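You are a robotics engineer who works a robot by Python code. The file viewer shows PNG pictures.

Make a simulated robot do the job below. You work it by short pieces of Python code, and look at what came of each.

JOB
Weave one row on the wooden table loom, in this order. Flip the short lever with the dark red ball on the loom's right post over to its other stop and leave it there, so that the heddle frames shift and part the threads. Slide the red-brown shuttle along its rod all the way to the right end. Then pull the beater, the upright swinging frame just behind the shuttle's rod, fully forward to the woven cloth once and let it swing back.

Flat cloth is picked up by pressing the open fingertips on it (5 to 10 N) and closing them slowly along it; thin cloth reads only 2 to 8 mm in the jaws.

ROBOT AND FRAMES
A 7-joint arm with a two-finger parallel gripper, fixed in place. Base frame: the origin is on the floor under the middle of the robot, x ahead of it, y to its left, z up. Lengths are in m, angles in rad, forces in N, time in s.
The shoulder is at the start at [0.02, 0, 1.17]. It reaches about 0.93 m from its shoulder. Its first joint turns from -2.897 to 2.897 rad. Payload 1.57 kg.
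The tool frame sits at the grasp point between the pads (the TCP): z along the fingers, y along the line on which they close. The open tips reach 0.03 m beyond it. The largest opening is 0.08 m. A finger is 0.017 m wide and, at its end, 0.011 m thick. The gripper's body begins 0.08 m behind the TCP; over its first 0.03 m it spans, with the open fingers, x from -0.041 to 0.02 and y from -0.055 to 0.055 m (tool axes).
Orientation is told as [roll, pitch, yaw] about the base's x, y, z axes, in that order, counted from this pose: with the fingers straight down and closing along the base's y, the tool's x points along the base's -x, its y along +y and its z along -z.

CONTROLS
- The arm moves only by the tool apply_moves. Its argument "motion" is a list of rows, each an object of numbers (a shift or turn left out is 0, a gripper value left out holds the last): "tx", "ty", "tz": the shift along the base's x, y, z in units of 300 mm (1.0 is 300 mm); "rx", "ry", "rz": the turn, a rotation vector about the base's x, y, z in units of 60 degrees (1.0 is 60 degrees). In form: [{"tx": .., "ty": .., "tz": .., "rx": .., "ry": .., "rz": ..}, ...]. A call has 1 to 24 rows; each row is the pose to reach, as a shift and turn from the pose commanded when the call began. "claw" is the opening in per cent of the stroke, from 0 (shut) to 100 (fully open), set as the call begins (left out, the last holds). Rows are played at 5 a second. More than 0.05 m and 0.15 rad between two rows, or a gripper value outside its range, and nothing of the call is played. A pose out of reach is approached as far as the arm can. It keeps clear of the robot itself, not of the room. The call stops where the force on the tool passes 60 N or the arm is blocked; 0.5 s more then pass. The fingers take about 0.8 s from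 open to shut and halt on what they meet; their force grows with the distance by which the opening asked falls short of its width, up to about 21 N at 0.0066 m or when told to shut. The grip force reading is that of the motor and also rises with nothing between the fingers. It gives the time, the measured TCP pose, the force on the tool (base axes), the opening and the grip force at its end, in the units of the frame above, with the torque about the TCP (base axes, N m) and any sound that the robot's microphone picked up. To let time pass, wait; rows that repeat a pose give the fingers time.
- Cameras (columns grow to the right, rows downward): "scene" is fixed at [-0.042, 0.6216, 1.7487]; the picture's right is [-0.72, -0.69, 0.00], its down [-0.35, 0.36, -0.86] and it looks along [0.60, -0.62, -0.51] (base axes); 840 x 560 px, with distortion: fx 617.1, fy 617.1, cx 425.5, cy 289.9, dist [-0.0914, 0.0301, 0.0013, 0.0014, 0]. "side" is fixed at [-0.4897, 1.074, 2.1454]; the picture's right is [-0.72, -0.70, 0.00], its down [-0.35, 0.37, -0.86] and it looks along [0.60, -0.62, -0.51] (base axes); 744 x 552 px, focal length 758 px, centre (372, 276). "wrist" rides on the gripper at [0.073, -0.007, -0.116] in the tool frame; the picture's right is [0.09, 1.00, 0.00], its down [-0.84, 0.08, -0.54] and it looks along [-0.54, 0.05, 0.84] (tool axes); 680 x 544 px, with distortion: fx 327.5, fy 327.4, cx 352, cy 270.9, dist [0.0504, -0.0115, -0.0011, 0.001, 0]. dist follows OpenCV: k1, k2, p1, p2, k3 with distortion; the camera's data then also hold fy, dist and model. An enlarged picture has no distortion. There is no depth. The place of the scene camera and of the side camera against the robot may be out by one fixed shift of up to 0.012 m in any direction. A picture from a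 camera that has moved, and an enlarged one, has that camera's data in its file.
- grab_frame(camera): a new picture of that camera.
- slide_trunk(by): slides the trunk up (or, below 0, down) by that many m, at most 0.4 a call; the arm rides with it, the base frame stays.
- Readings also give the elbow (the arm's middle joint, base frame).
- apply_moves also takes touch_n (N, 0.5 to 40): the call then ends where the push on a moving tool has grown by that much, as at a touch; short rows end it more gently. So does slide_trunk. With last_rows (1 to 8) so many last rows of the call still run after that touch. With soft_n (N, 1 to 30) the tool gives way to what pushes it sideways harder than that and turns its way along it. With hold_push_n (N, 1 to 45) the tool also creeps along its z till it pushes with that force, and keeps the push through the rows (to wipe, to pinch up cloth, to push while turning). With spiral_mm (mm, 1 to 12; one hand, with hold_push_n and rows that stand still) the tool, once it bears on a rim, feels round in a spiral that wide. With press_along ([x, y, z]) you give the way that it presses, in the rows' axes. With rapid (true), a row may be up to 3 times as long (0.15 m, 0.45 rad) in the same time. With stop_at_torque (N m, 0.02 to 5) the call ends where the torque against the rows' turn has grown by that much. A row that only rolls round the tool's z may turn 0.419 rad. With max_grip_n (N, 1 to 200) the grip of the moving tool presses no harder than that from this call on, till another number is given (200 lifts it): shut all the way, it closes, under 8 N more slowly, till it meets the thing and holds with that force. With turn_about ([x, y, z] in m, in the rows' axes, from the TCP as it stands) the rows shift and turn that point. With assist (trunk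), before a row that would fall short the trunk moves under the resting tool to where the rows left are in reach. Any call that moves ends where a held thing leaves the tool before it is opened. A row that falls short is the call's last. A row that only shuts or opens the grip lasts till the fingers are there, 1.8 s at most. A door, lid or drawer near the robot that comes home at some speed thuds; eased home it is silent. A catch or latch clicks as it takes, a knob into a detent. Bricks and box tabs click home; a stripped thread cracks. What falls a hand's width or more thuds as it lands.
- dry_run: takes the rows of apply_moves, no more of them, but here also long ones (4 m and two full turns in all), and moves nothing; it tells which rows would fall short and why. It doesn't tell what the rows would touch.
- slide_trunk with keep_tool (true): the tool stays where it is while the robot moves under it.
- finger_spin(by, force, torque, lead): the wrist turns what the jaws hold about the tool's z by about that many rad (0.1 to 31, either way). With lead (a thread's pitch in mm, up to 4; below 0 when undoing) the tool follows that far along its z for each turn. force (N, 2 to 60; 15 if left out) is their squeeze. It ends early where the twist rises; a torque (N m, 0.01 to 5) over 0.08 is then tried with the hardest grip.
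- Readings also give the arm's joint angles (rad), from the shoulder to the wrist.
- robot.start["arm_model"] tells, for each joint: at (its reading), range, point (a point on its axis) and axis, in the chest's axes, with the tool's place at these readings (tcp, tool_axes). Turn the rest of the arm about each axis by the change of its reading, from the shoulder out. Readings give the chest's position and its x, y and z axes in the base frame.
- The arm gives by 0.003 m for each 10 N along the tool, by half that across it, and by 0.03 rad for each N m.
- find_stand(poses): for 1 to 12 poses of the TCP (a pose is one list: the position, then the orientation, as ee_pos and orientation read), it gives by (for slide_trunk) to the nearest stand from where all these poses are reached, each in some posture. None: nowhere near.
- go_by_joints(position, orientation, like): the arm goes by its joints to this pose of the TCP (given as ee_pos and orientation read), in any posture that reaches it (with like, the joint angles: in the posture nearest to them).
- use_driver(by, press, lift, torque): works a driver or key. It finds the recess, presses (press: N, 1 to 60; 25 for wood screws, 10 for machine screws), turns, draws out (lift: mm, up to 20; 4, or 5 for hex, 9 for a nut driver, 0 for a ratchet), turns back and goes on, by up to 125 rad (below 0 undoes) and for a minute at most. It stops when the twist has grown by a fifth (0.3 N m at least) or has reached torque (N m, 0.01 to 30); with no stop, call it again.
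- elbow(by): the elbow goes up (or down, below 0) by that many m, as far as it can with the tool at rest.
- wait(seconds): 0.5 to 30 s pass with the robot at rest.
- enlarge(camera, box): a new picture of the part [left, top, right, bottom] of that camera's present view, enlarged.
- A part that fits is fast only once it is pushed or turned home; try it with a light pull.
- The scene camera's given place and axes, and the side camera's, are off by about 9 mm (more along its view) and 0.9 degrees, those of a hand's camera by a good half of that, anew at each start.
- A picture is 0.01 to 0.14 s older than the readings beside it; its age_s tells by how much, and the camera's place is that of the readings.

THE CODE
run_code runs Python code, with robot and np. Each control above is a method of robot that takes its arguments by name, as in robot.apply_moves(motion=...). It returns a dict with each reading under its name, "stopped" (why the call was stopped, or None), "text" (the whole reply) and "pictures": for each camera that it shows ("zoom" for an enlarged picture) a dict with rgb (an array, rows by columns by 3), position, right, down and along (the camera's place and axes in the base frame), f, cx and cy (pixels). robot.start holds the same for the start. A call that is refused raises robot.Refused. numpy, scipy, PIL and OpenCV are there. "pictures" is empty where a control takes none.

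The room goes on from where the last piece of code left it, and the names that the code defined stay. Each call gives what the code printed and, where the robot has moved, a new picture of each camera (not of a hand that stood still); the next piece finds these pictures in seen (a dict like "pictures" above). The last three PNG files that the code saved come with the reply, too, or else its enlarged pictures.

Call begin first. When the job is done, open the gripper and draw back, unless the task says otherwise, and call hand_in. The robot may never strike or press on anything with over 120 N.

Request:
begin()

```text
The code runs in /workdir/runs/start0.
clock: 0.0
ee_pos: [0.3509, -0.2069, 1.4623]
orientation: [0.0, -0.001, -0.001]
wrist_force: [0.5, 0.1, 0.6]
moment: [-0.03, 0.01, 0.01]
grip_width: 0.08
finger_force: 0.1
joint angles: [0.539, 0.164, -0.024, 0.995, 0.003, 1.983, -0.562]
elbow: [0.0995, -0.0463, 1.5175]
trunk travel left (down, up): [-0.35, 0.13]
chest position: [0.0011, -0.0006, 1.1694]
chest axes: [[1.0, 0.0, 0.0], [0.0, 1.0, 0.0], [0.0, 0.0, 1.0]]
at 0 s; pictures: scene, wrist, side
```

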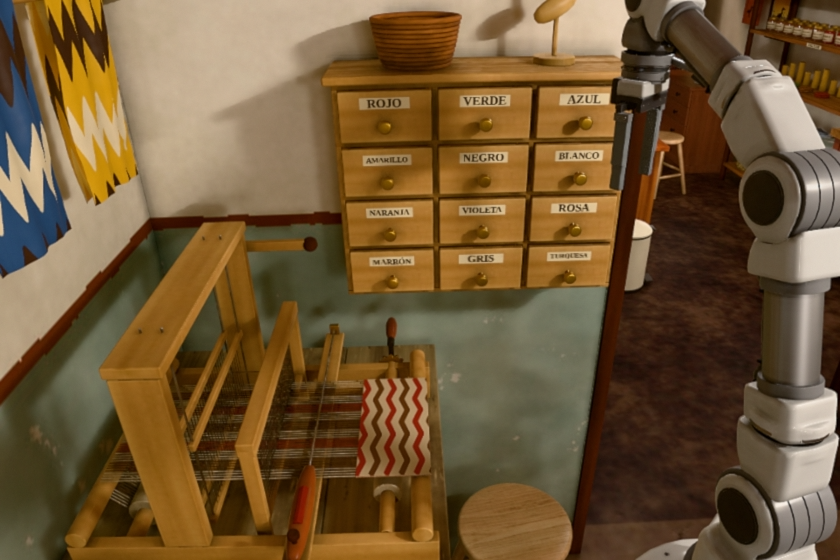

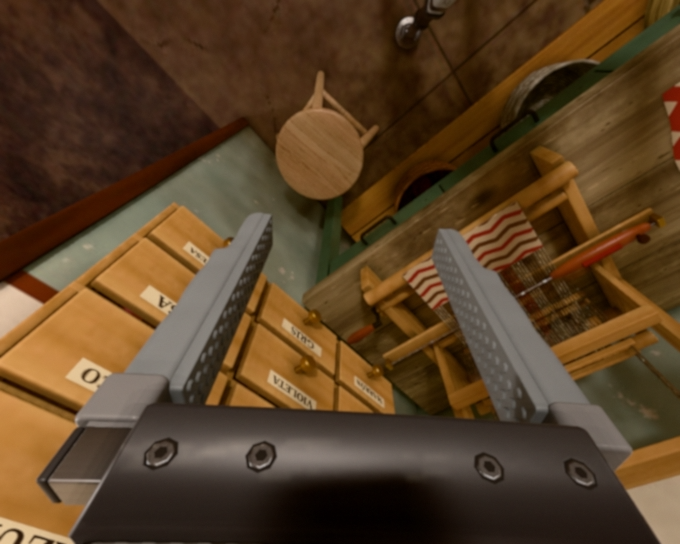

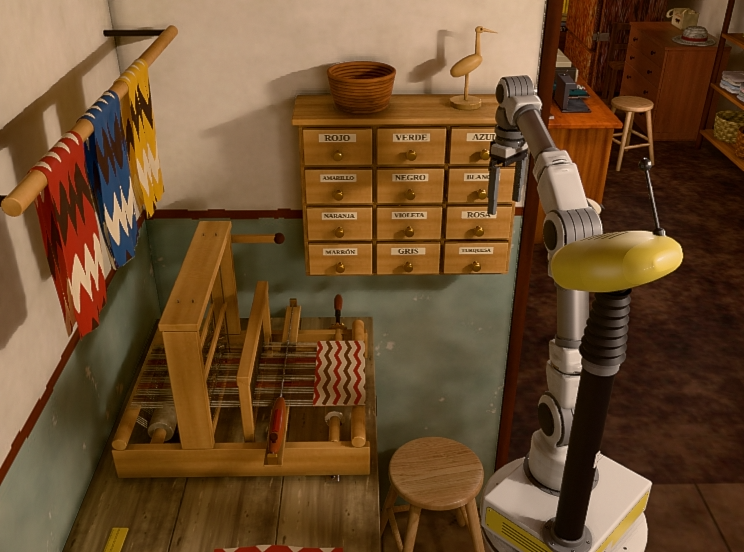

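```python
import numpy as np
from PIL import Image
print(robot.start.keys())
for k,v in robot.start['pictures'].items():
    print(k,{a:b for a,b in v.items() if a!='rgb'})
print(robot.start['arm_model'])
r=robot.enlarge(camera='scene',box=[60,200,460,560]); Image.fromarray(r['pictures']['zoom']['rgb']).save('a.png')
r=robot.enlarge(camera='scene',box=[190,195,350,335]); Image.fromarray(r['pictures']['zoom']['rgb']).save('b.png')
r=robot.enlarge(camera='side',box=[100,200,400,500]); Image.fromarray(r['pictures']['zoom']['rgb']).save('c.png')
print({a:b for a,b in r['pictures']['zoom'].items() if a!='rgb'})
```

```text
dict_keys(['stopped', 'text', 'clock', 'ee_pos', 'orientation', 'wrist_force', 'moment', 'grip_width', 'finger_force', 'joint angles', 'elbow', 'trunk travel left (down, up)', 'chest position', 'chest axes', 'pictures', 'arm_model'])
scene {'position': array([-0.042 ,  0.6216,  1.7487]), 'right': array([-0.7215, -0.6924,  0.    ]), 'down': array([-0.35  ,  0.3647, -0.8628]), 'along': array([ 0.5974, -0.6225, -0.5055]), 'f': 617.1, 'cx': 425.5, 'cy': 289.9, 'fy': 617.1, 'dist': array([-0.0914,  0.0301,  0.0013,  0.0014,  0.    ]), 'model': 'radial', 'age_s': 0.04}
wrist {'position': array([ 0.2778, -0.2134,  1.5784]), 'right': array([-0.0921,  0.9958, -0.0014]), 'down': array([0.8372, 0.0782, 0.5413]), 'along': array([ 0.5391,  0.0487, -0.8409]), 'f': 327.5, 'cx': 352.0, 'cy': 270.9, 'fy': 327.4, 'dist': array([ 0.0504, -0.0115, -0.0011,  0.001 ,  0.    ]), 'model': 'radial', 'age_s': 0.026}
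side {'position': array([-0.4897,  1.074 ,  2.1454]), 'right': array([-0.7183, -0.6957,  0.    ]), 'down': array([-0.3547,  0.3663, -0.8602]), 'along': array([ 0.5985, -0.6179, -0.5099]), 'f': 758.3, 'cx': 372.0, 'cy': 276.0, 'age_s': 0.054}
{'at': [0.53966, 0.16336, -0.02374, 0.99501, 0.00419, 1.98322, -0.56112], 'range': [[-2.86234, 2.86234], [-1.46608, 2.05949], [-2.56563, 2.56563], [0.03491, 2.56563], [-2.86234, 2.86234], [-2.00713, 2.00713], [-3.00197, 3.00197]], 'point': [[0.02, 0.0, -0.14], [0.02, 0.0, 0.0], [0.0351, -0.009, 0.1066], [0.0988, -0.0481, 0.3496], [0.1716, -0.0938, 0.4246], [0.3509, -0.2065, 0.5173], [0.3509, -0.2065, 0.4473]], 'axis': [[0.0, 0.0, -1.0], [0.5138, 0.8579, 0.0], [0.1396, -0.0836, 0.9867], [0.5338, 0.8456, -0.0039], [0.7755, -0.4877, 0.4008], [0.5324, 0.8465, 0.0], [0.0, 0.0, -1.0]], 'slides': [False, False, False, False, False, False, False], 'tcp': [0.3509, -0.2065, 0.2923], 'tool_axes': [[-1.0, 0.0002, 0.0], [0.0002, 1.0, 0.0], [0.0, 0.0, -1.0]]}
{'position': array([-0.4897,  1.074 ,  2.1454]), 'right': array([-0.7183, -0.6957,  0.    ]), 'down': array([-0.3547,  0.3663, -0.8602]), 'along': array([ 0.5985, -0.6179, -0.5099]), 'f': 1395.3, 'cx': 596.5, 'cy': 139.8, 'age_s': 0.054}
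at 0 s; pictures: a.png, b.png, c.png
```

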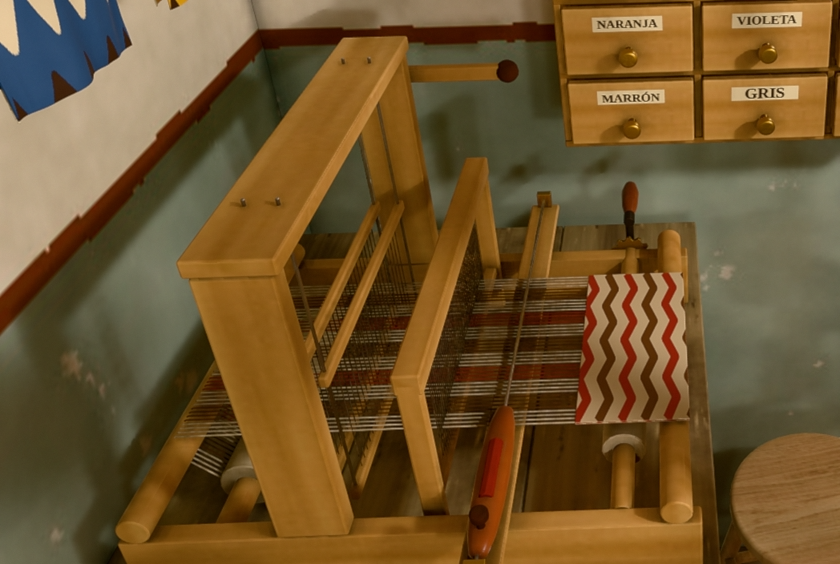

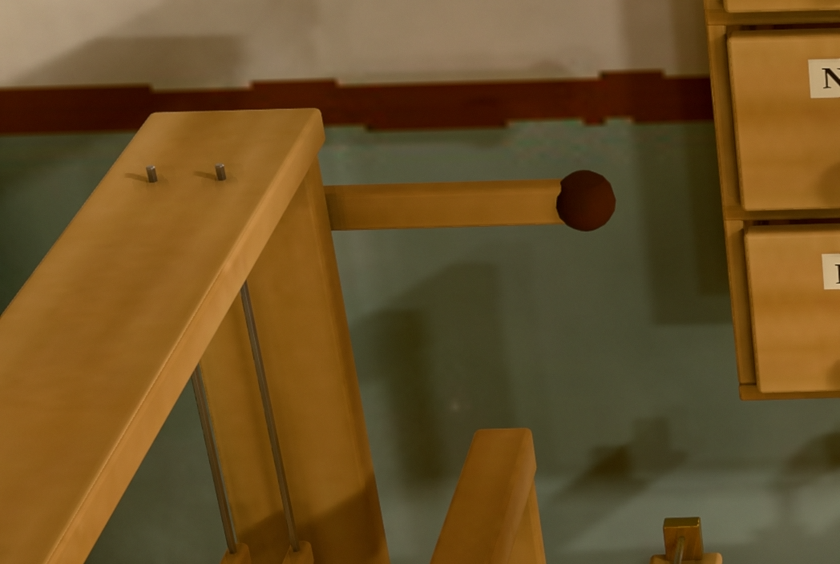

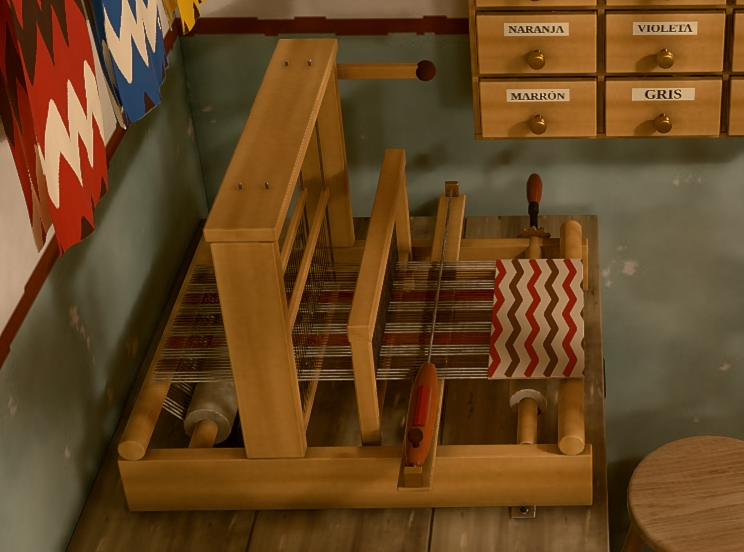

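```python
import cv2
from scipy.spatial.transform import Rotation as Rot
np.set_printoptions(precision=4,suppress=True)
def ray(c,u,v):
    if 'dist' in c and c['dist'] is not None:
        K=np.array([[c['f'],0,c['cx']],[0,c.get('fy',c['f']),c['cy']],[0,0,1]])
        p=cv2.undistortPoints(np.array([[[u,v]]],float),K,np.array(c['dist'],float))[0,0]
    else:
        p=[(u-c['cx'])/c['f'],(v-c['cy'])/c['f']]
    d=np.array(c['right'])*p[0]+np.array(c['down'])*p[1]+np.array(c['along'])
    return np.array(c['position'],float),d/np.linalg.norm(d)
def tri(*obs):
    A=np.zeros((3,3));b=np.zeros(3);rs=[ray(*o) for o in obs]
    for o,d in rs:
        M=np.eye(3)-np.outer(d,d);A+=M;b+=M@o
    p=np.linalg.solve(A,b)
    return p,np.array([np.linalg.norm(np.cross(p-o,d)) for o,d in rs])
def proj(c,P):
    q=np.array(P,float)-c['position']
    x=np.array([q@c['right'],q@c['down'],q@c['along']])
    K=np.array([[c['f'],0,c['cx']],[0,c.get('fy',c['f']),c['cy']],[0,0,1]])
    d=np.array(c['dist'],float) if 'dist' in c else np.zeros(5)
    return cv2.projectPoints(x[None],np.zeros(3),np.zeros(3),K,d)[0][0,0]
def onz(c,u,v,z):
    o,d=ray(c,u,v);return o+d*(z-o[2])/d[2]
S0=robot.start['pictures']
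r=robot.enlarge(camera='wrist',box=[340,130,680,430]); zw=r['pictures']['zoom']; Image.fromarray(zw['rgb']).save('a.png')
print(tri((S0['scene'],361,379),(S0['side'],315,341)))
print('cloth corner near-left',tri((S0['scene'],357,477),(S0['wrist'],542,245)))
print('cloth corner near-left front',tri((S0['scene'],431,474),(S0['wrist'],517,204)))
print('crank',tri((S0['scene'],391,320),(S0['wrist'],350,340)))
print('knob marron',tri((S0['scene'],392,282),(S0['wrist'],375,372)))
print('knob gris',tri((S0['scene'],481,279),(S0['wrist'],312,318)))
print('ball',tri((S0['scene'],310,244),(S0['side'],279,238)))
```

```text
(array([0.6391, 0.0908, 1.0729]), array([0.0119, 0.0119]))
cloth corner near-left (array([0.5448, 0.189 , 0.984 ]), array([0.0154, 0.0154]))
cloth corner near-left front (array([0.4608, 0.1051, 0.9898]), array([0.0179, 0.0179]))
crank (array([ 0.835 , -0.1679,  0.9932]), array([0.0138, 0.0138]))
knob marron (array([ 0.777 , -0.1227,  1.1343]), array([0.0137, 0.0137]))
knob gris (array([ 0.648 , -0.2499,  1.1379]), array([0.0129, 0.0129]))
ball (array([ 1.0749, -0.1462,  1.1043]), array([0.0055, 0.0055]))
at 0 s; pictures: a.png
```

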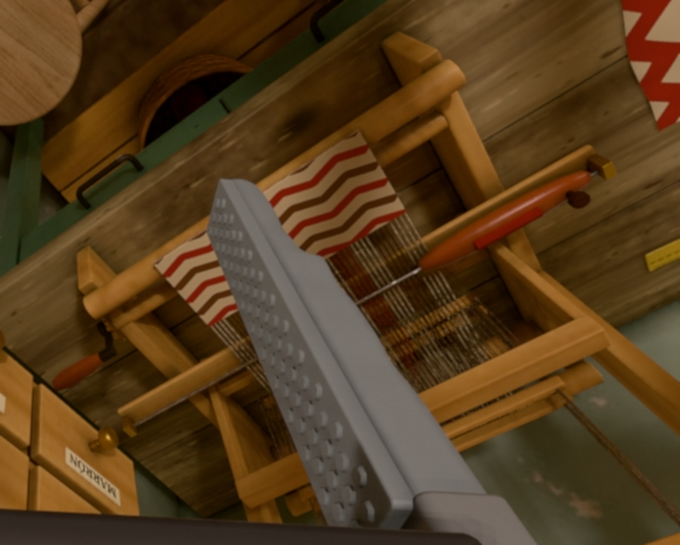

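```python
R0=np.diag([-1.,1,-1])
def o2R(o): return Rot.from_euler('xyz',o).as_matrix()@R0
def R2o(R): return Rot.from_matrix(R@R0.T).as_euler('xyz')
last=dict(robot.start)
def show(r):
    print('t',r.get('clock'),'pos',np.array(r['ee_pos']),'ori',np.array(r['orientation']),'F',r['wrist_force'],'M',r.get('moment'),'w',r['grip_width'],'gf',r['finger_force'],'stop',r['stopped'])
    print('   q',r['joint angles'],'elbow',r['elbow'],'chest',r['chest position'])
    for l in r['text'].split('\n'):
        if any(k in l.lower() for k in ('sound','click','thud','short','heard')): print('   >>',l)
def mkrows(p,R=None,step=0.03,astep=0.1,hold=0):
    p0=np.array(last['ee_pos']);Rc=o2R(last['orientation'])
    dp=np.array(p,float)-p0
    rv=np.zeros(3) if R is None else Rot.from_matrix(R@Rc.T).as_rotvec()
    n=int(max(1,np.ceil(np.linalg.norm(dp)/step),np.ceil(np.linalg.norm(rv)/astep)))
    rows=[row(dp*k/n,rv*k/n) for k in range(1,n+1)]
    return rows+[rows[-1]]*hold
def row(d,rv=(0,0,0)):
    return dict(tx=float(d[0]/.3),ty=float(d[1]/.3),tz=float(d[2]/.3),rx=float(rv[0]/(np.pi/3)),ry=float(rv[1]/(np.pi/3)),rz=float(rv[2]/(np.pi/3)))
def do(rows,quiet=False,**kw):
    global last
    r=robot.apply_moves(motion=rows,**kw); last=r
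    if not quiet: show(r)
    return r
def move(p,R=None,step=0.03,astep=0.1,hold=0,**kw):
    rows=mkrows(p,R,step,astep,hold)
    assert len(rows)<=24,len(rows)
    return do(rows,**kw)
def grab(cam='wrist'):
    return robot.grab_frame(camera=cam)['pictures'][cam]
def save(c,name): Image.fromarray(c['rgb']).save(name)
def zoom(cam,box,name=None):
    c=robot.enlarge(camera=cam,box=[int(b) for b in box])['pictures']['zoom']
    if name: save(c,name)
    return c
Rt=o2R([0,0,np.radians(45)])
print(robot.dry_run(motion=mkrows([0.42,0.08,1.45],Rt))['text'])
r=move([0.42,0.08,1.45],Rt)
print(r['text'])
W1=grab()
```

```text
every row is in reach
t 2.5 pos [0.418  0.0784 1.4494] ori [0.003 0.004 0.789] F [0.0, 1.2, 0.0] M [0.01, 0.0, -0.01] w 0.08 gf 0.1 stop None
   q [0.049, 0.204, 0.333, 0.997, -0.072, 1.953, -0.538] elbow [0.1252, 0.0092, 1.516] chest [0.001, -0.0008, 1.1694]
clock: 2.5
ee_pos: [0.418, 0.0784, 1.4494]
orientation: [0.003, 0.004, 0.789]
wrist_force: [0.0, 1.2, 0.0]
moment: [0.01, 0.0, -0.01]
grip_width: 0.08
finger_force: 0.1
joint angles: [0.049, 0.204, 0.333, 0.997, -0.072, 1.953, -0.538]
elbow: [0.1252, 0.0092, 1.516]
joints allow a turn about the tool's z of: [3.665, -2.618]
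trunk travel left (down, up): [-0.35, 0.13]
chest position: [0.001, -0.0008, 1.1694]
chest axes: [[1.0, 0.0, 0.0001], [0.0, 1.0, 0.0002], [-0.0001, -0.0002, 1.0]]
at 3 s; pictures: scene, wrist, side
```

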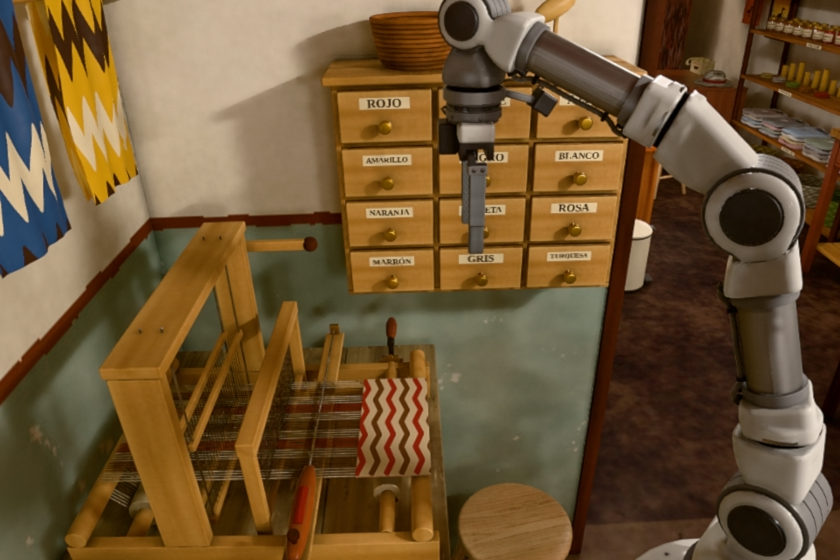

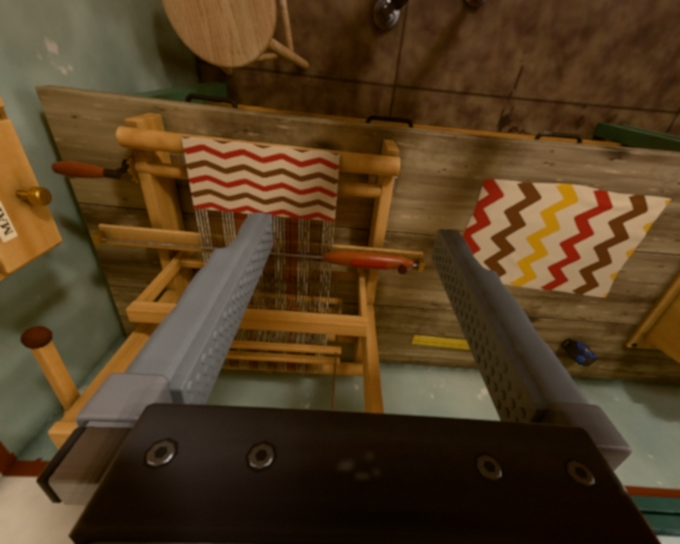

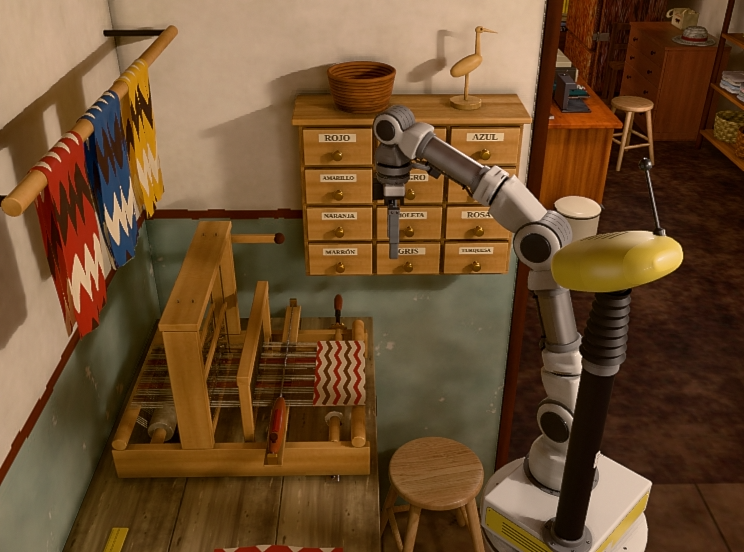

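```python
print('ball',tri((S0['scene'],310,244),(W1,37,337)))
print('knob',tri((S0['scene'],295,532),(W1,403,269)))
Rt=o2R([0,np.radians(-30),np.radians(40)])
r=move([0.56,0.0,1.42],Rt,hold=2)
W2=grab(); save(W2,'a.png')
r=move([0.44,0.24,1.36],Rt,hold=2)
W3=grab()
```

```text
ball (array([0.8738, 0.0007, 1.2323]), array([0.0135, 0.0135]))
knob (array([0.501 , 0.3434, 1.0197]), array([0.0149, 0.0149]))
t 4.3 pos [0.5625 0.0009 1.4186] ori [ 0.002 -0.527  0.692] F [0.0, -0.4, 0.3] M [0.02, -0.02, 0.0] w 0.08 gf 0.1 stop None
   q [0.33, 0.3, 0.26, 1.052, 0.293, 1.422, -0.778] elbow [0.1557, -0.0373, 1.5034] chest [0.001, -0.0007, 1.1694]
t 6.8 pos [0.4401 0.24   1.3605] ori [-0.001 -0.526  0.701] F [0.1, -0.5, 0.7] M [-0.02, 0.02, 0.03] w 0.08 gf 0.1 stop None
   q [0.01, -0.003, 0.473, 1.6, 0.136, 1.035, -0.276] elbow [0.0492, 0.0157, 1.5297] chest [0.0012, -0.0007, 1.1694]
at 7 s; pictures: scene, wrist, side, a.png
```

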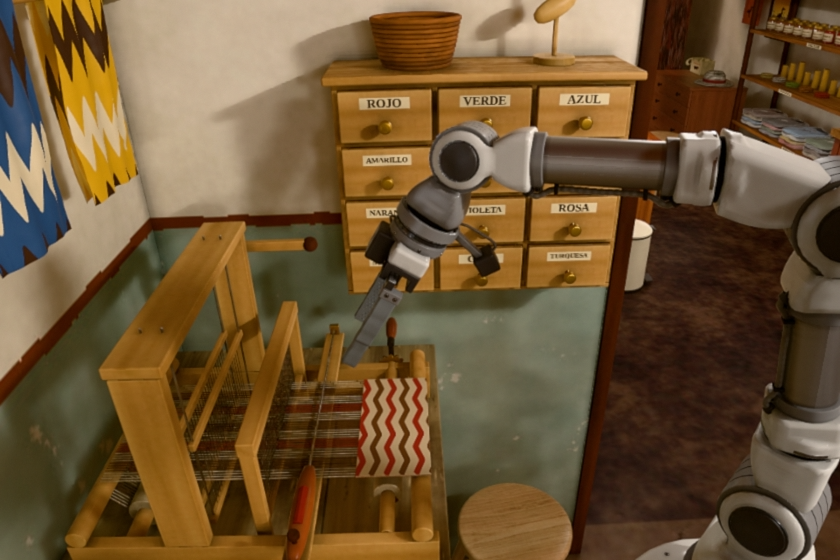

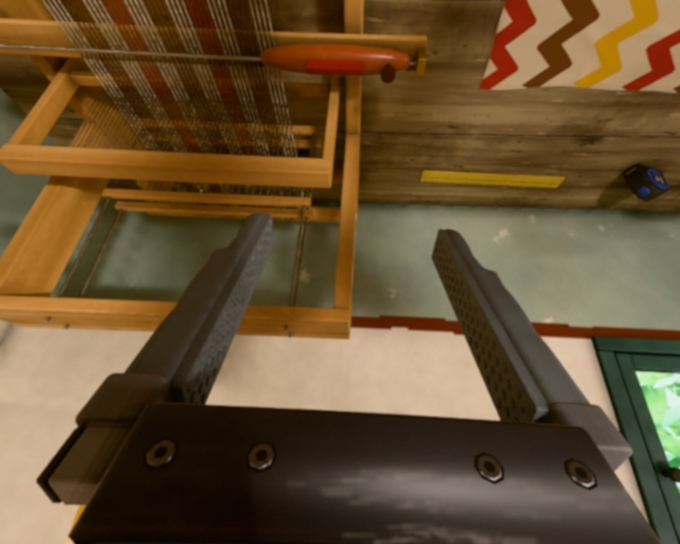

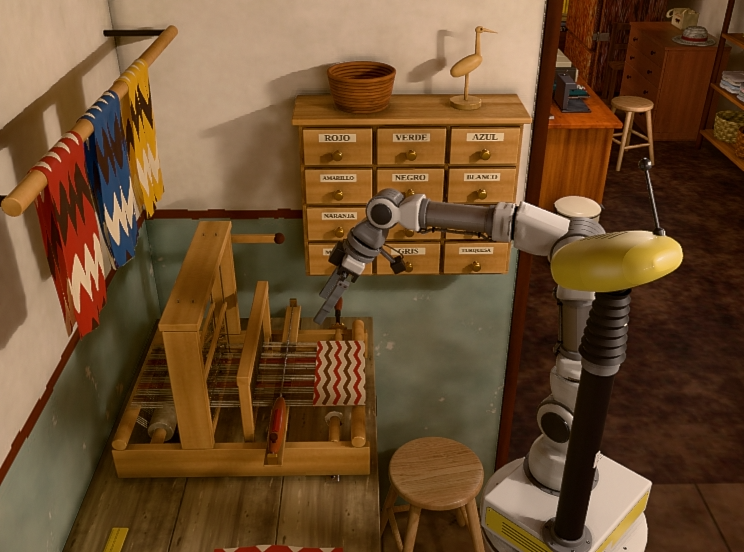

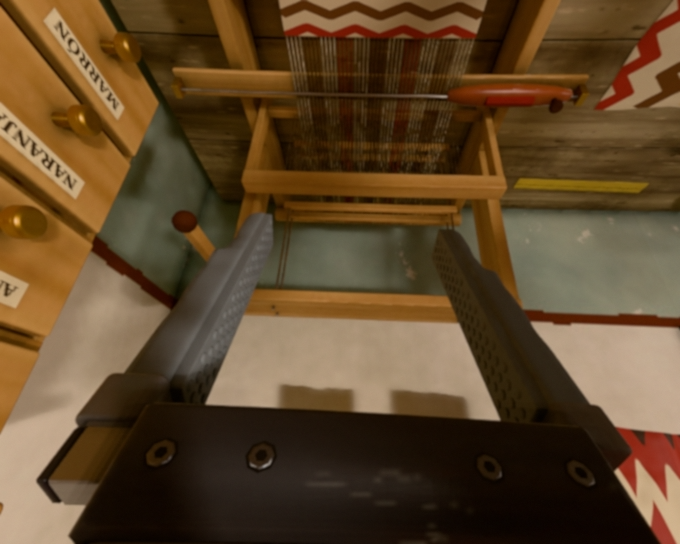

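```python
print('ball',tri((W1,37,337),(W2,184,221)))
print('knob',tri((W1,403,269),(W2,556,105),(W3,388,75)))
print('bracket L',tri((W1,421,265),(W2,582,98),(W3,422,66)))
print('shuttle tip R',tri((W1,324,257),(W2,447,96),(W3,261,58)))
print('beater L top back',tri((W1,366,335),(W2,505,198),(W3,331,187)))
print('beater R top back',tri((W1,130,320),(W2,245,192),(W3,5,172)))
print('cloth L back',tri((W1,335,220),(W2,476,39)))
print('cloth R back',tri((W1,195,208),(W2,285,36)))
print('marron',tri((W1,38,196),(W2,126,47)))
print('castle L top',tri((W3,349,337),(S0['scene'],100,369)))
def up(c,box,name,s=4,rot=False):
    im=Image.fromarray(c['rgb']).crop(box).resize(((box[2]-box[0])*s,(box[3]-box[1])*s),Image.BICUBIC)
    im.save(name)
up(W2,(140,180,340,340),'a.png')
up(W1,(0,290,200,450),'b.png')
```

```text
ball (array([0.8867, 0.0015, 1.2388]), array([0.0011, 0.0011]))
knob (array([0.5135, 0.351 , 1.0236]), array([0.0005, 0.0009, 0.0009]))
bracket L (array([0.4844, 0.3784, 1.0074]), array([0.0027, 0.0009, 0.0019]))
shuttle tip R (array([0.6222, 0.2379, 1.0063]), array([0.001 , 0.0005, 0.001 ]))
beater L top back (array([0.6065, 0.3505, 1.1441]), array([0.0037, 0.0019, 0.002 ]))
beater R top back (array([0.8846, 0.0691, 1.1472]), array([0.0023, 0.001 , 0.0015]))
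cloth L back (array([0.5542, 0.1936, 1.0074]), array([0.0008, 0.0008]))
cloth R back (array([0.7346, 0.0179, 1.0012]), array([0.0004, 0.0004]))
marron (array([ 0.7769, -0.1139,  1.1492]), array([0.0015, 0.0015]))
castle L top (array([0.6757, 0.4693, 1.2881]), array([0.0089, 0.0089]))
at 7 s; pictures: a.png, b.png
```

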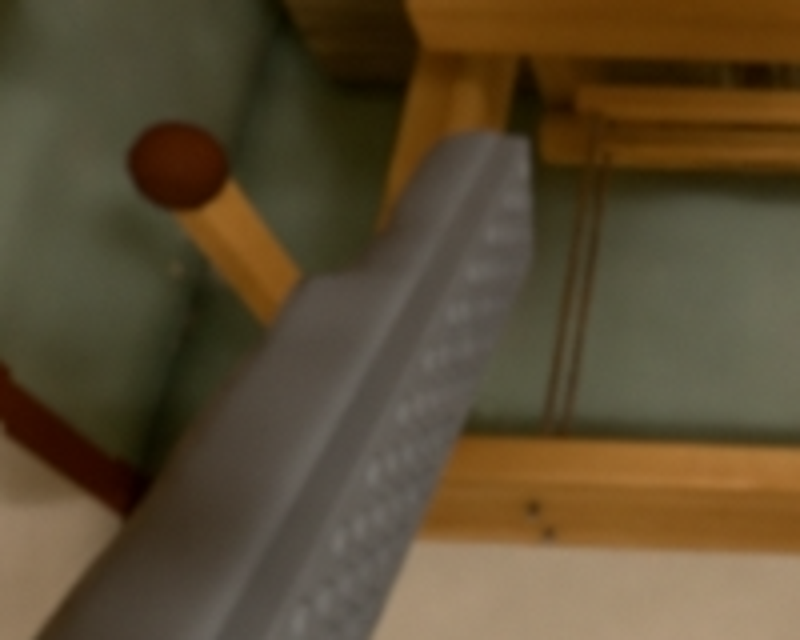

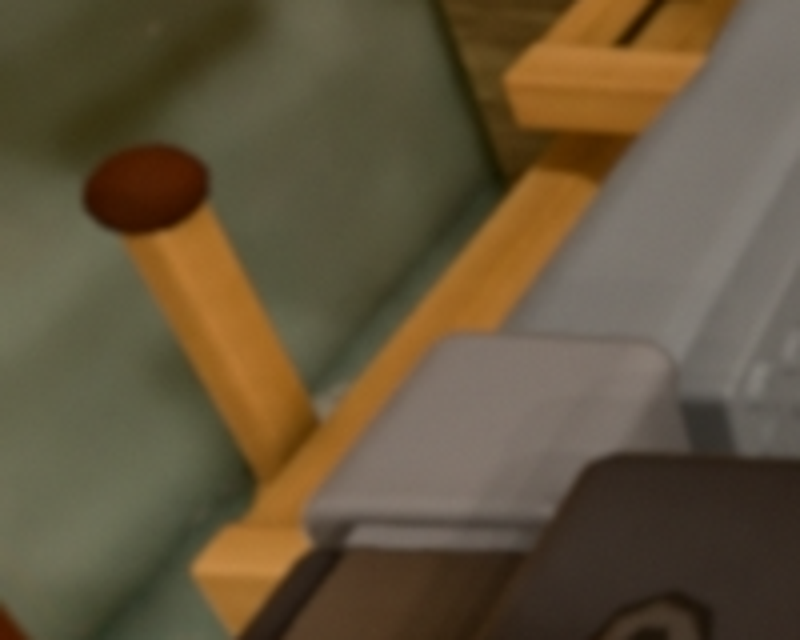

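```python
s2=np.sqrt(.5)
U=np.array([s2,-s2,0]);V=np.array([s2,s2,0]);Z=np.array([0,0,1.])
def L(u,v,z): return U*u+V*v+Z*z
def toL(p): p=np.array(p);return np.array([p@U,p@V,p[2]])
Rc=o2R(last['orientation']);p=np.array(last['ee_pos'])
for y in (-.04,.04):
    for x in (-.0085,.0085):
        print(x,y,proj(W3,p+Rc@np.array([x,y,0.03])))
up(W3,(220,190,480,290),'a.png',4)
Rt=o2R([0,np.radians(-35),np.radians(30)])
print(robot.dry_run(motion=mkrows(L(0.52,0.55,1.36),Rt))['text'])
r=move(L(0.52,0.55,1.36),Rt,hold=2)
W4=grab()
```

```text
-0.0085 -0.04 [270.6494 245.4412]
0.0085 -0.04 [269.0756 213.6434]
-0.0085 0.04 [428.4475 258.3627]
0.0085 0.04 [436.2764 228.1141]
would fall short: row 12, 13 (row 12: the arm is stretched; short by 0.011 m and 0.0 rad; the last pose is in reach with the trunk moved by 0.1 m; with assist the robot looks for a place from which the rows are in reach)
t 9.9 pos [0.7233 0.044  1.359 ] ori [-0.003 -0.597  0.545] F [0.3, 0.3, 0.1] M [-0.01, 0.02, 0.02] w 0.08 gf 0.0 stop None
   q [0.068, 0.922, 0.314, 0.187, 0.014, 1.515, -0.483] elbow [0.3263, -0.0088, 1.3633] chest [0.0005, 0.0005, 1.1706]
   >> out of reach, approached as far as the arm can: row 12 (row 12: the arm is stretched; short by 0.011 m and 0.0 rad)
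at 10 s; pictures: scene, wrist, side, a.png
```

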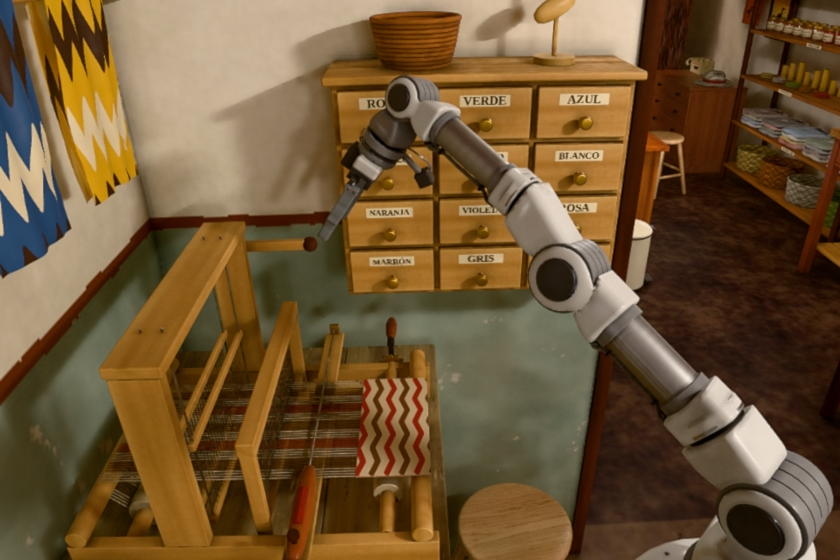

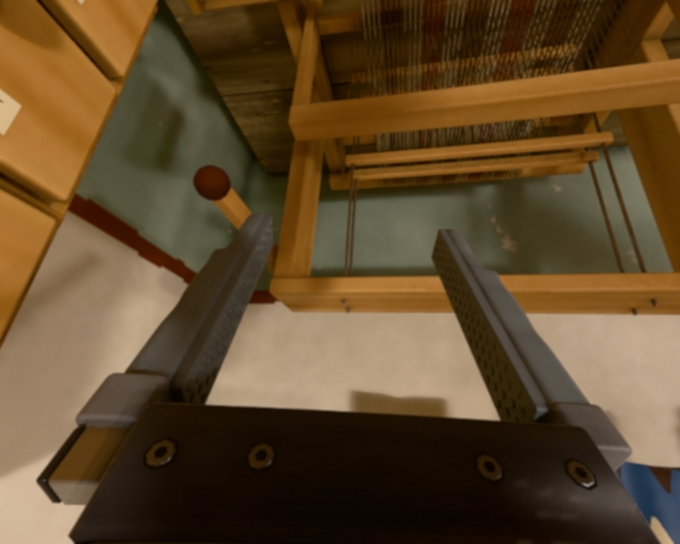

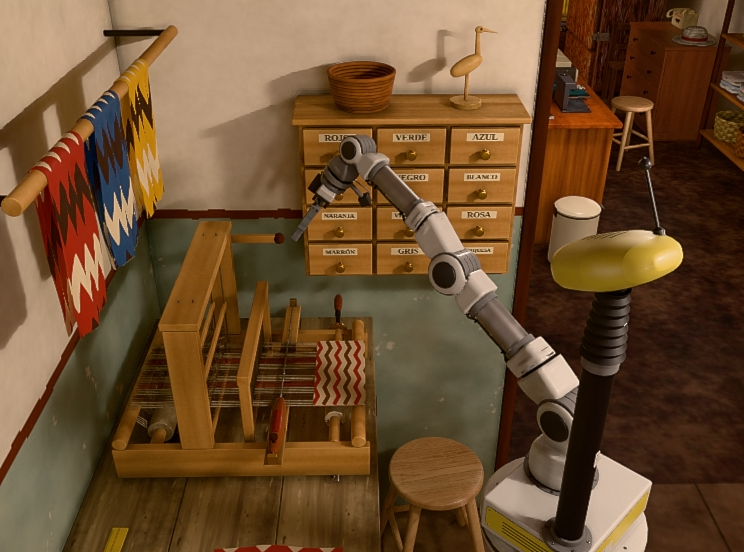

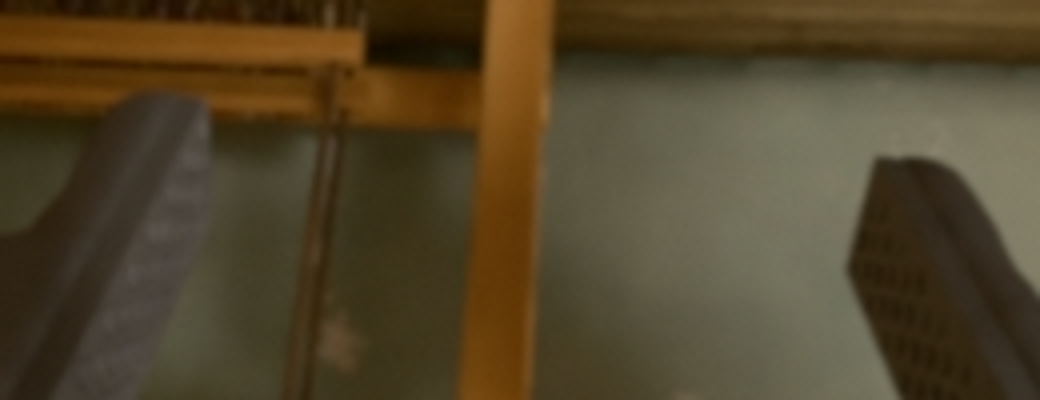

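```python
ball,res=tri((W1,36.7,337.3),(W2,184.7,221.3),(W4,211.5,182.5));print('ball',ball,toL(ball),res)
def plane(c,a,b):
    o,d1=ray(c,*a);_,d2=ray(c,*b);n=np.cross(d1,d2);return n/np.linalg.norm(n)
ns=[plane(W1,(36.7,337.3),(71.5,403)),plane(W2,(184.7,221.3),(211.5,255)),plane(W4,(211.5,182.5),(245,221)),plane(S0['scene'],(310,244),(247,246))]
d=np.linalg.svd(np.array(ns))[2][-1];print('dir',toL(d),np.array(ns)@d)
d=np.linalg.svd(np.array(ns[:3]))[2][-1];print('dir',toL(d),np.array(ns[:3])@d)
for nm,obs in dict(castleRfront_bottom=((W1,48.5,433),(W4,269,290)),beaterR=((W1,126,310),(W2,242,181),(W4,288,121))).items():
    p,res=tri(*obs);print(nm,toL(p),res)
zoom('wrist',[150,110,400,330],'a.png')
zoom('side',[205,205,305,285],'b.png')
print(np.linalg.norm(ball-W4['position']))
```

```text
ball [0.8801 0.0015 1.2419] [0.6212 0.6234 1.2419] [0.0024 0.0005 0.002 ]
dir [-0.0449 -0.9983  0.0377] [ 0.0161 -0.0064 -0.0058 -0.004 ]
dir [ 0.1302 -0.982  -0.1367] [-0.     -0.0003  0.0003]
castleRfront_bottom [0.6195 0.7572 1.2899] [0.0027 0.0027]
beaterR [0.5768 0.6546 1.144 ] [0.0025 0.0008 0.0017]
0.31229262715224904
at 10 s; pictures: a.png, b.png
```

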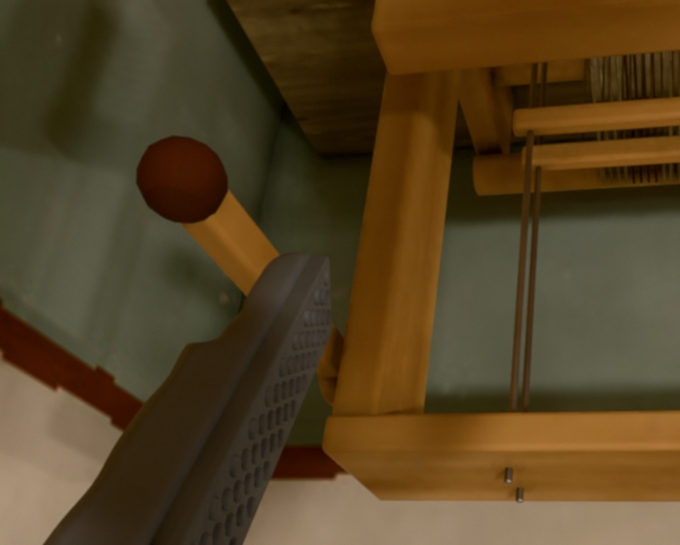

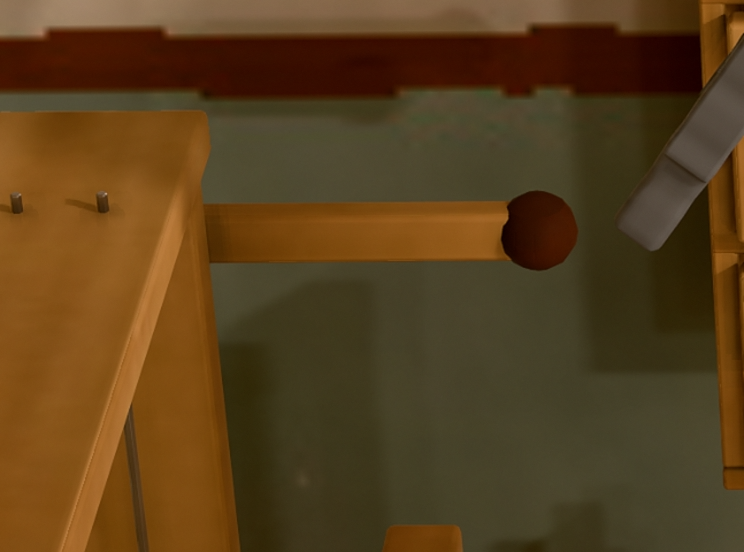

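```python
for nm,obs in dict(cab1=((W2,133,160),(W4,122,85)),cab2=((W2,94,238),(W4,68,207)),naranja=((W2,82,121),(S0['scene'],390,235)),amar=((W2,26,222),(S0['scene'],387,183))).items():
    p,res=tri(*obs);print(nm,p,toL(p),res)
for pit in (-60,-70,-80):
  for yaw in (10,20,30):
    o=[0,np.radians(pit),np.radians(yaw)];R=o2R(o)
    tcp=ball-R[:,2]*0.015
    w=tcp-R[:,2]*0.225
    print(pit,yaw,'wrist',w,np.linalg.norm(w-[0.02,0,1.28]),robot.find_stand(poses=[list(map(float,tcp))+o]).get('text'))
```

```text
cab1 [ 0.862  -0.0715  1.2031] [0.6601 0.559  1.2031] [0.0008 0.0008]
cab2 [ 0.8772 -0.0732  1.3021] [0.672  0.5685 1.3021] [0.0024 0.0024]
naranja [ 0.7701 -0.116   1.2429] [0.6266 0.4625 1.2429] [0.0115 0.0115]
amar [ 0.7618 -0.1106  1.3514] [0.6168 0.4605 1.3514] [0.0079 0.0079]
-60 10 wrist [ 0.6754 -0.0346  1.3619] 0.6614150488575251 by: 0.1
-60 20 wrist [ 0.6848 -0.0696  1.3619] 0.673418877617022 by: None
-60 30 wrist [ 0.7001 -0.1024  1.3619] 0.6926263213585814 by: None
-70 10 wrist [ 0.658  -0.0376  1.324 ] 0.6406247376435652 by: 0.1
-70 20 wrist [ 0.6682 -0.0756  1.324 ] 0.6540536339230418 by: 0.1
-70 30 wrist [ 0.6848 -0.1112  1.324 ] 0.6754674755613302 by: None
-80 10 wrist [ 0.6473 -0.0395  1.2835] 0.6285958518741336 by: 0.1
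-80 20 wrist [ 0.658  -0.0793  1.2835] 0.6429257829278403 by: 0.1
-80 30 wrist [ 0.6754 -0.1166  1.2835] 0.6657256069841841 by: 0.1
at 10 s; pictures: scene, wrist, side
```

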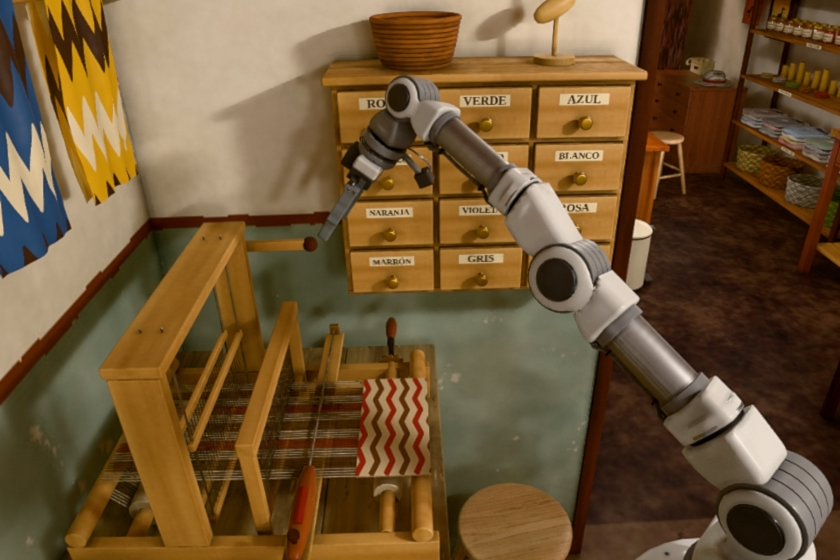

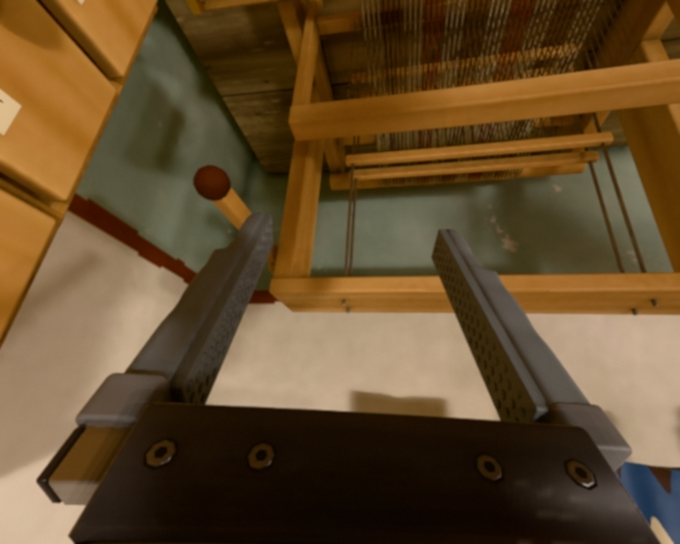

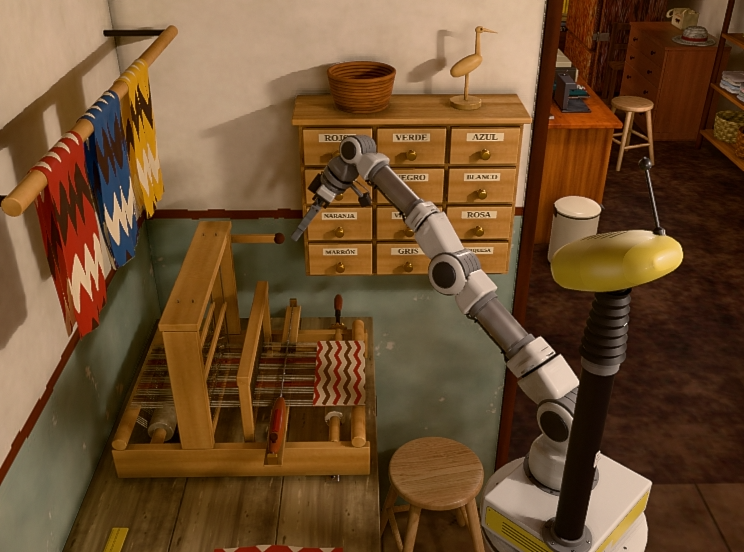

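```python
r=move([0.62,0.05,1.33],o2R([0,np.radians(-50),np.radians(12)]))
last=robot.slide_trunk(by=0.09,keep_tool=True);show(last)
Rl=o2R([0,np.radians(-75),np.radians(5)])
pre=ball-Rl[:,2]*0.12+Z*0.01
print(robot.dry_run(motion=mkrows(pre,Rl))['text'])
r=move(pre,Rl,hold=2)
W5=grab();print(proj(W5,ball))
```

```text
t 11.7 pos [0.6221 0.0507 1.333 ] ori [ 0.001 -0.878  0.207] F [-0.1, -1.3, 0.0] M [-0.02, 0.02, -0.03] w 0.08 gf 0.0 stop None
   q [0.222, 0.173, 0.291, 1.627, 0.169, 0.485, -0.278] elbow [0.1148, -0.0118, 1.5184] chest [0.0005, -0.0007, 1.1689]
t 13.8 pos [0.6227 0.0499 1.3323] ori [ 0.001 -0.876  0.21 ] F [0.1, 0.1, -0.3] M [-0.01, -0.03, 0.0] w 0.08 gf 0.1 stop None
   q [0.271, 0.243, 0.354, 1.822, 0.227, 0.232, -0.374] elbow [0.1395, -0.0209, 1.5995] chest [0.0006, -0.0007, 1.2609]
every row is in reach
t 15.5 pos [ 0.7635 -0.0081  1.2841] ori [ 0.002 -1.307  0.085] F [1.0, -0.5, 0.2] M [0.0, -0.05, 0.03] w 0.08 gf 0.0 stop None
   q [0.459, 0.714, 0.592, 1.613, 0.077, -0.394, -0.45] elbow [0.2585, -0.094, 1.5138] chest [0.0004, -0.0007, 1.2609]
[352.6983 163.7051]
at 15 s; pictures: scene, wrist, side
```

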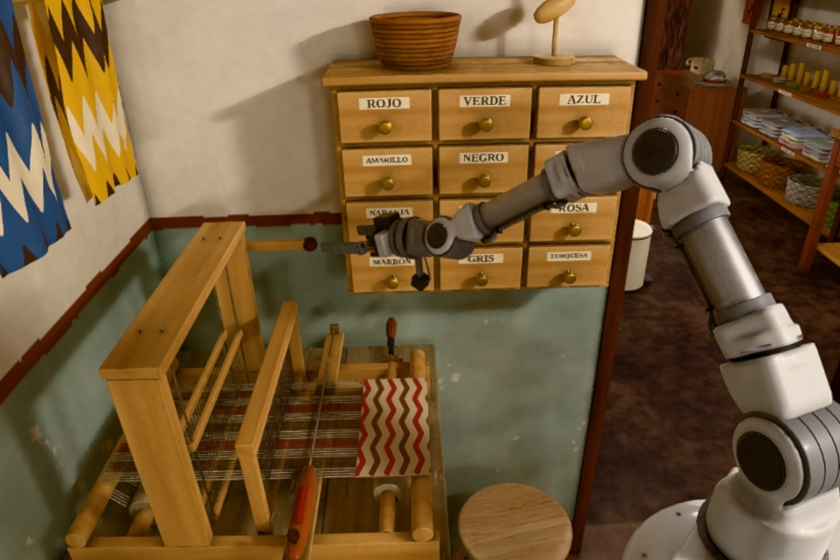

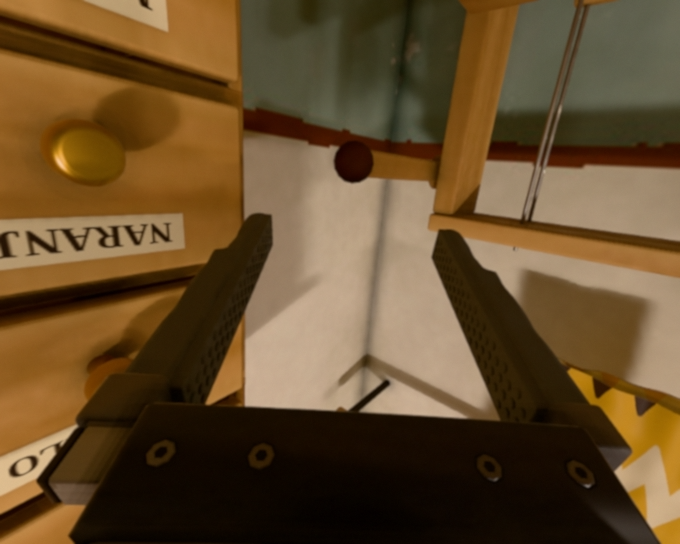

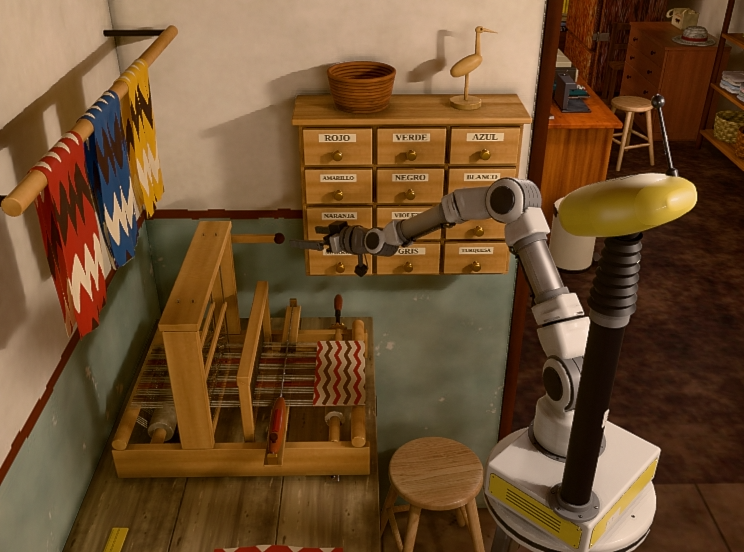

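```python
z5=zoom('wrist',[320,110,480,240],'a.png')
ball,res=tri((W1,36.7,337.3),(W2,184.7,221.3),(W4,211.5,182.5),(W5,353.5,162));print('ball',ball,toL(ball),res)
p,res=tri((W5,87,153),(W2,84,121));print('knob',toL(p),res)
p,res=tri((W5,430,215),(W4,269,290),(W1,48.5,433));print('castle',toL(p),res)
o,d=ray(W5,432,173)
for u in (0.612,0.62,0.63): print(toL(o+d*(u-o@U)/(d@U)))
```

```text
ball [0.8818 0.0018 1.2408] [0.6222 0.6248 1.2408] [0.0025 0.0004 0.002  0.0004]
knob [0.6326 0.4721 1.2485] [0.0008 0.0008]
castle [0.6223 0.7631 1.287 ] [0.0017 0.002  0.0036]
[0.612  0.7337 1.2433]
[0.62   0.7503 1.2432]
[0.63   0.7711 1.2432]
at 15 s; pictures: a.png
```

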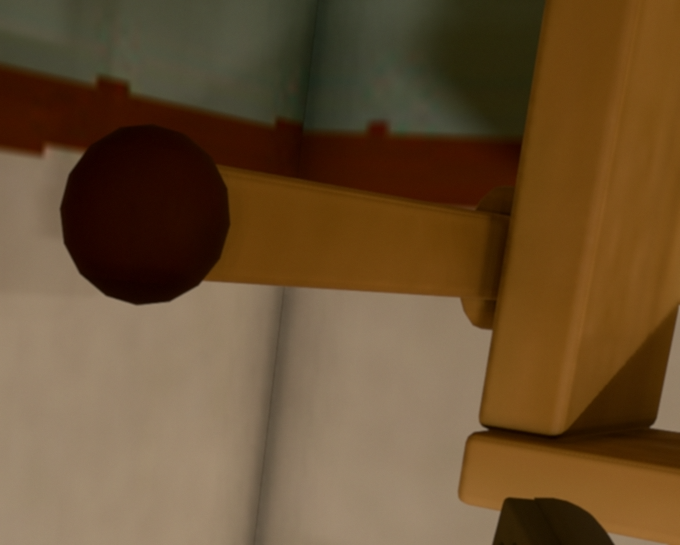

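```python
over=ball+Z*0.038-Rl[:,2]*0.012
r=move(np.array(last['ee_pos'])+Z*0.01,Rl,hold=4,claw=0)
r=move(over,Rl,step=0.02,hold=2)
zoom('scene',[220,190,400,330],'a.png')
r=move(over-Z*0.028,Rl,step=0.004,hold=2,touch_n=6)
zoom('scene',[220,190,400,330],'b.png')
```

```text
t 16.5 pos [ 0.7632 -0.0087  1.2933] ori [ 0.    -1.309  0.086] F [-0.1, -0.7, -0.3] M [-0.03, 0.02, -0.02] w 0.0 gf 16.6 stop None
   q [0.456, 0.695, 0.588, 1.607, 0.086, -0.375, -0.447] elbow [0.2538, -0.092, 1.5199] chest [0.0006, -0.0007, 1.2608]
t 18.3 pos [0.8691 0.0019 1.2821] ori [ 0.    -1.309  0.086] F [0.0, 0.2, 0.4] M [0.0, -0.02, 0.02] w 0.0 gf 16.4 stop None
   q [0.225, 0.963, 0.41, 1.059, 0.171, -0.143, -0.508] elbow [0.329, -0.0571, 1.4388] chest [0.0005, -0.0007, 1.2608]
t 20.4 pos [ 0.8724 -0.0003  1.2541] ori [-0.002 -1.309  0.086] F [0.3, 0.1, 1.4] M [0.0, 0.0, 0.0] w 0.0 gf 16.0 stop None
   q [0.246, 1.014, 0.45, 1.065, 0.126, -0.188, -0.51] elbow [0.3356, -0.0645, 1.4241] chest [0.0006, -0.0007, 1.2608]
at 20 s; pictures: scene, wrist, side, a.png, b.png
```

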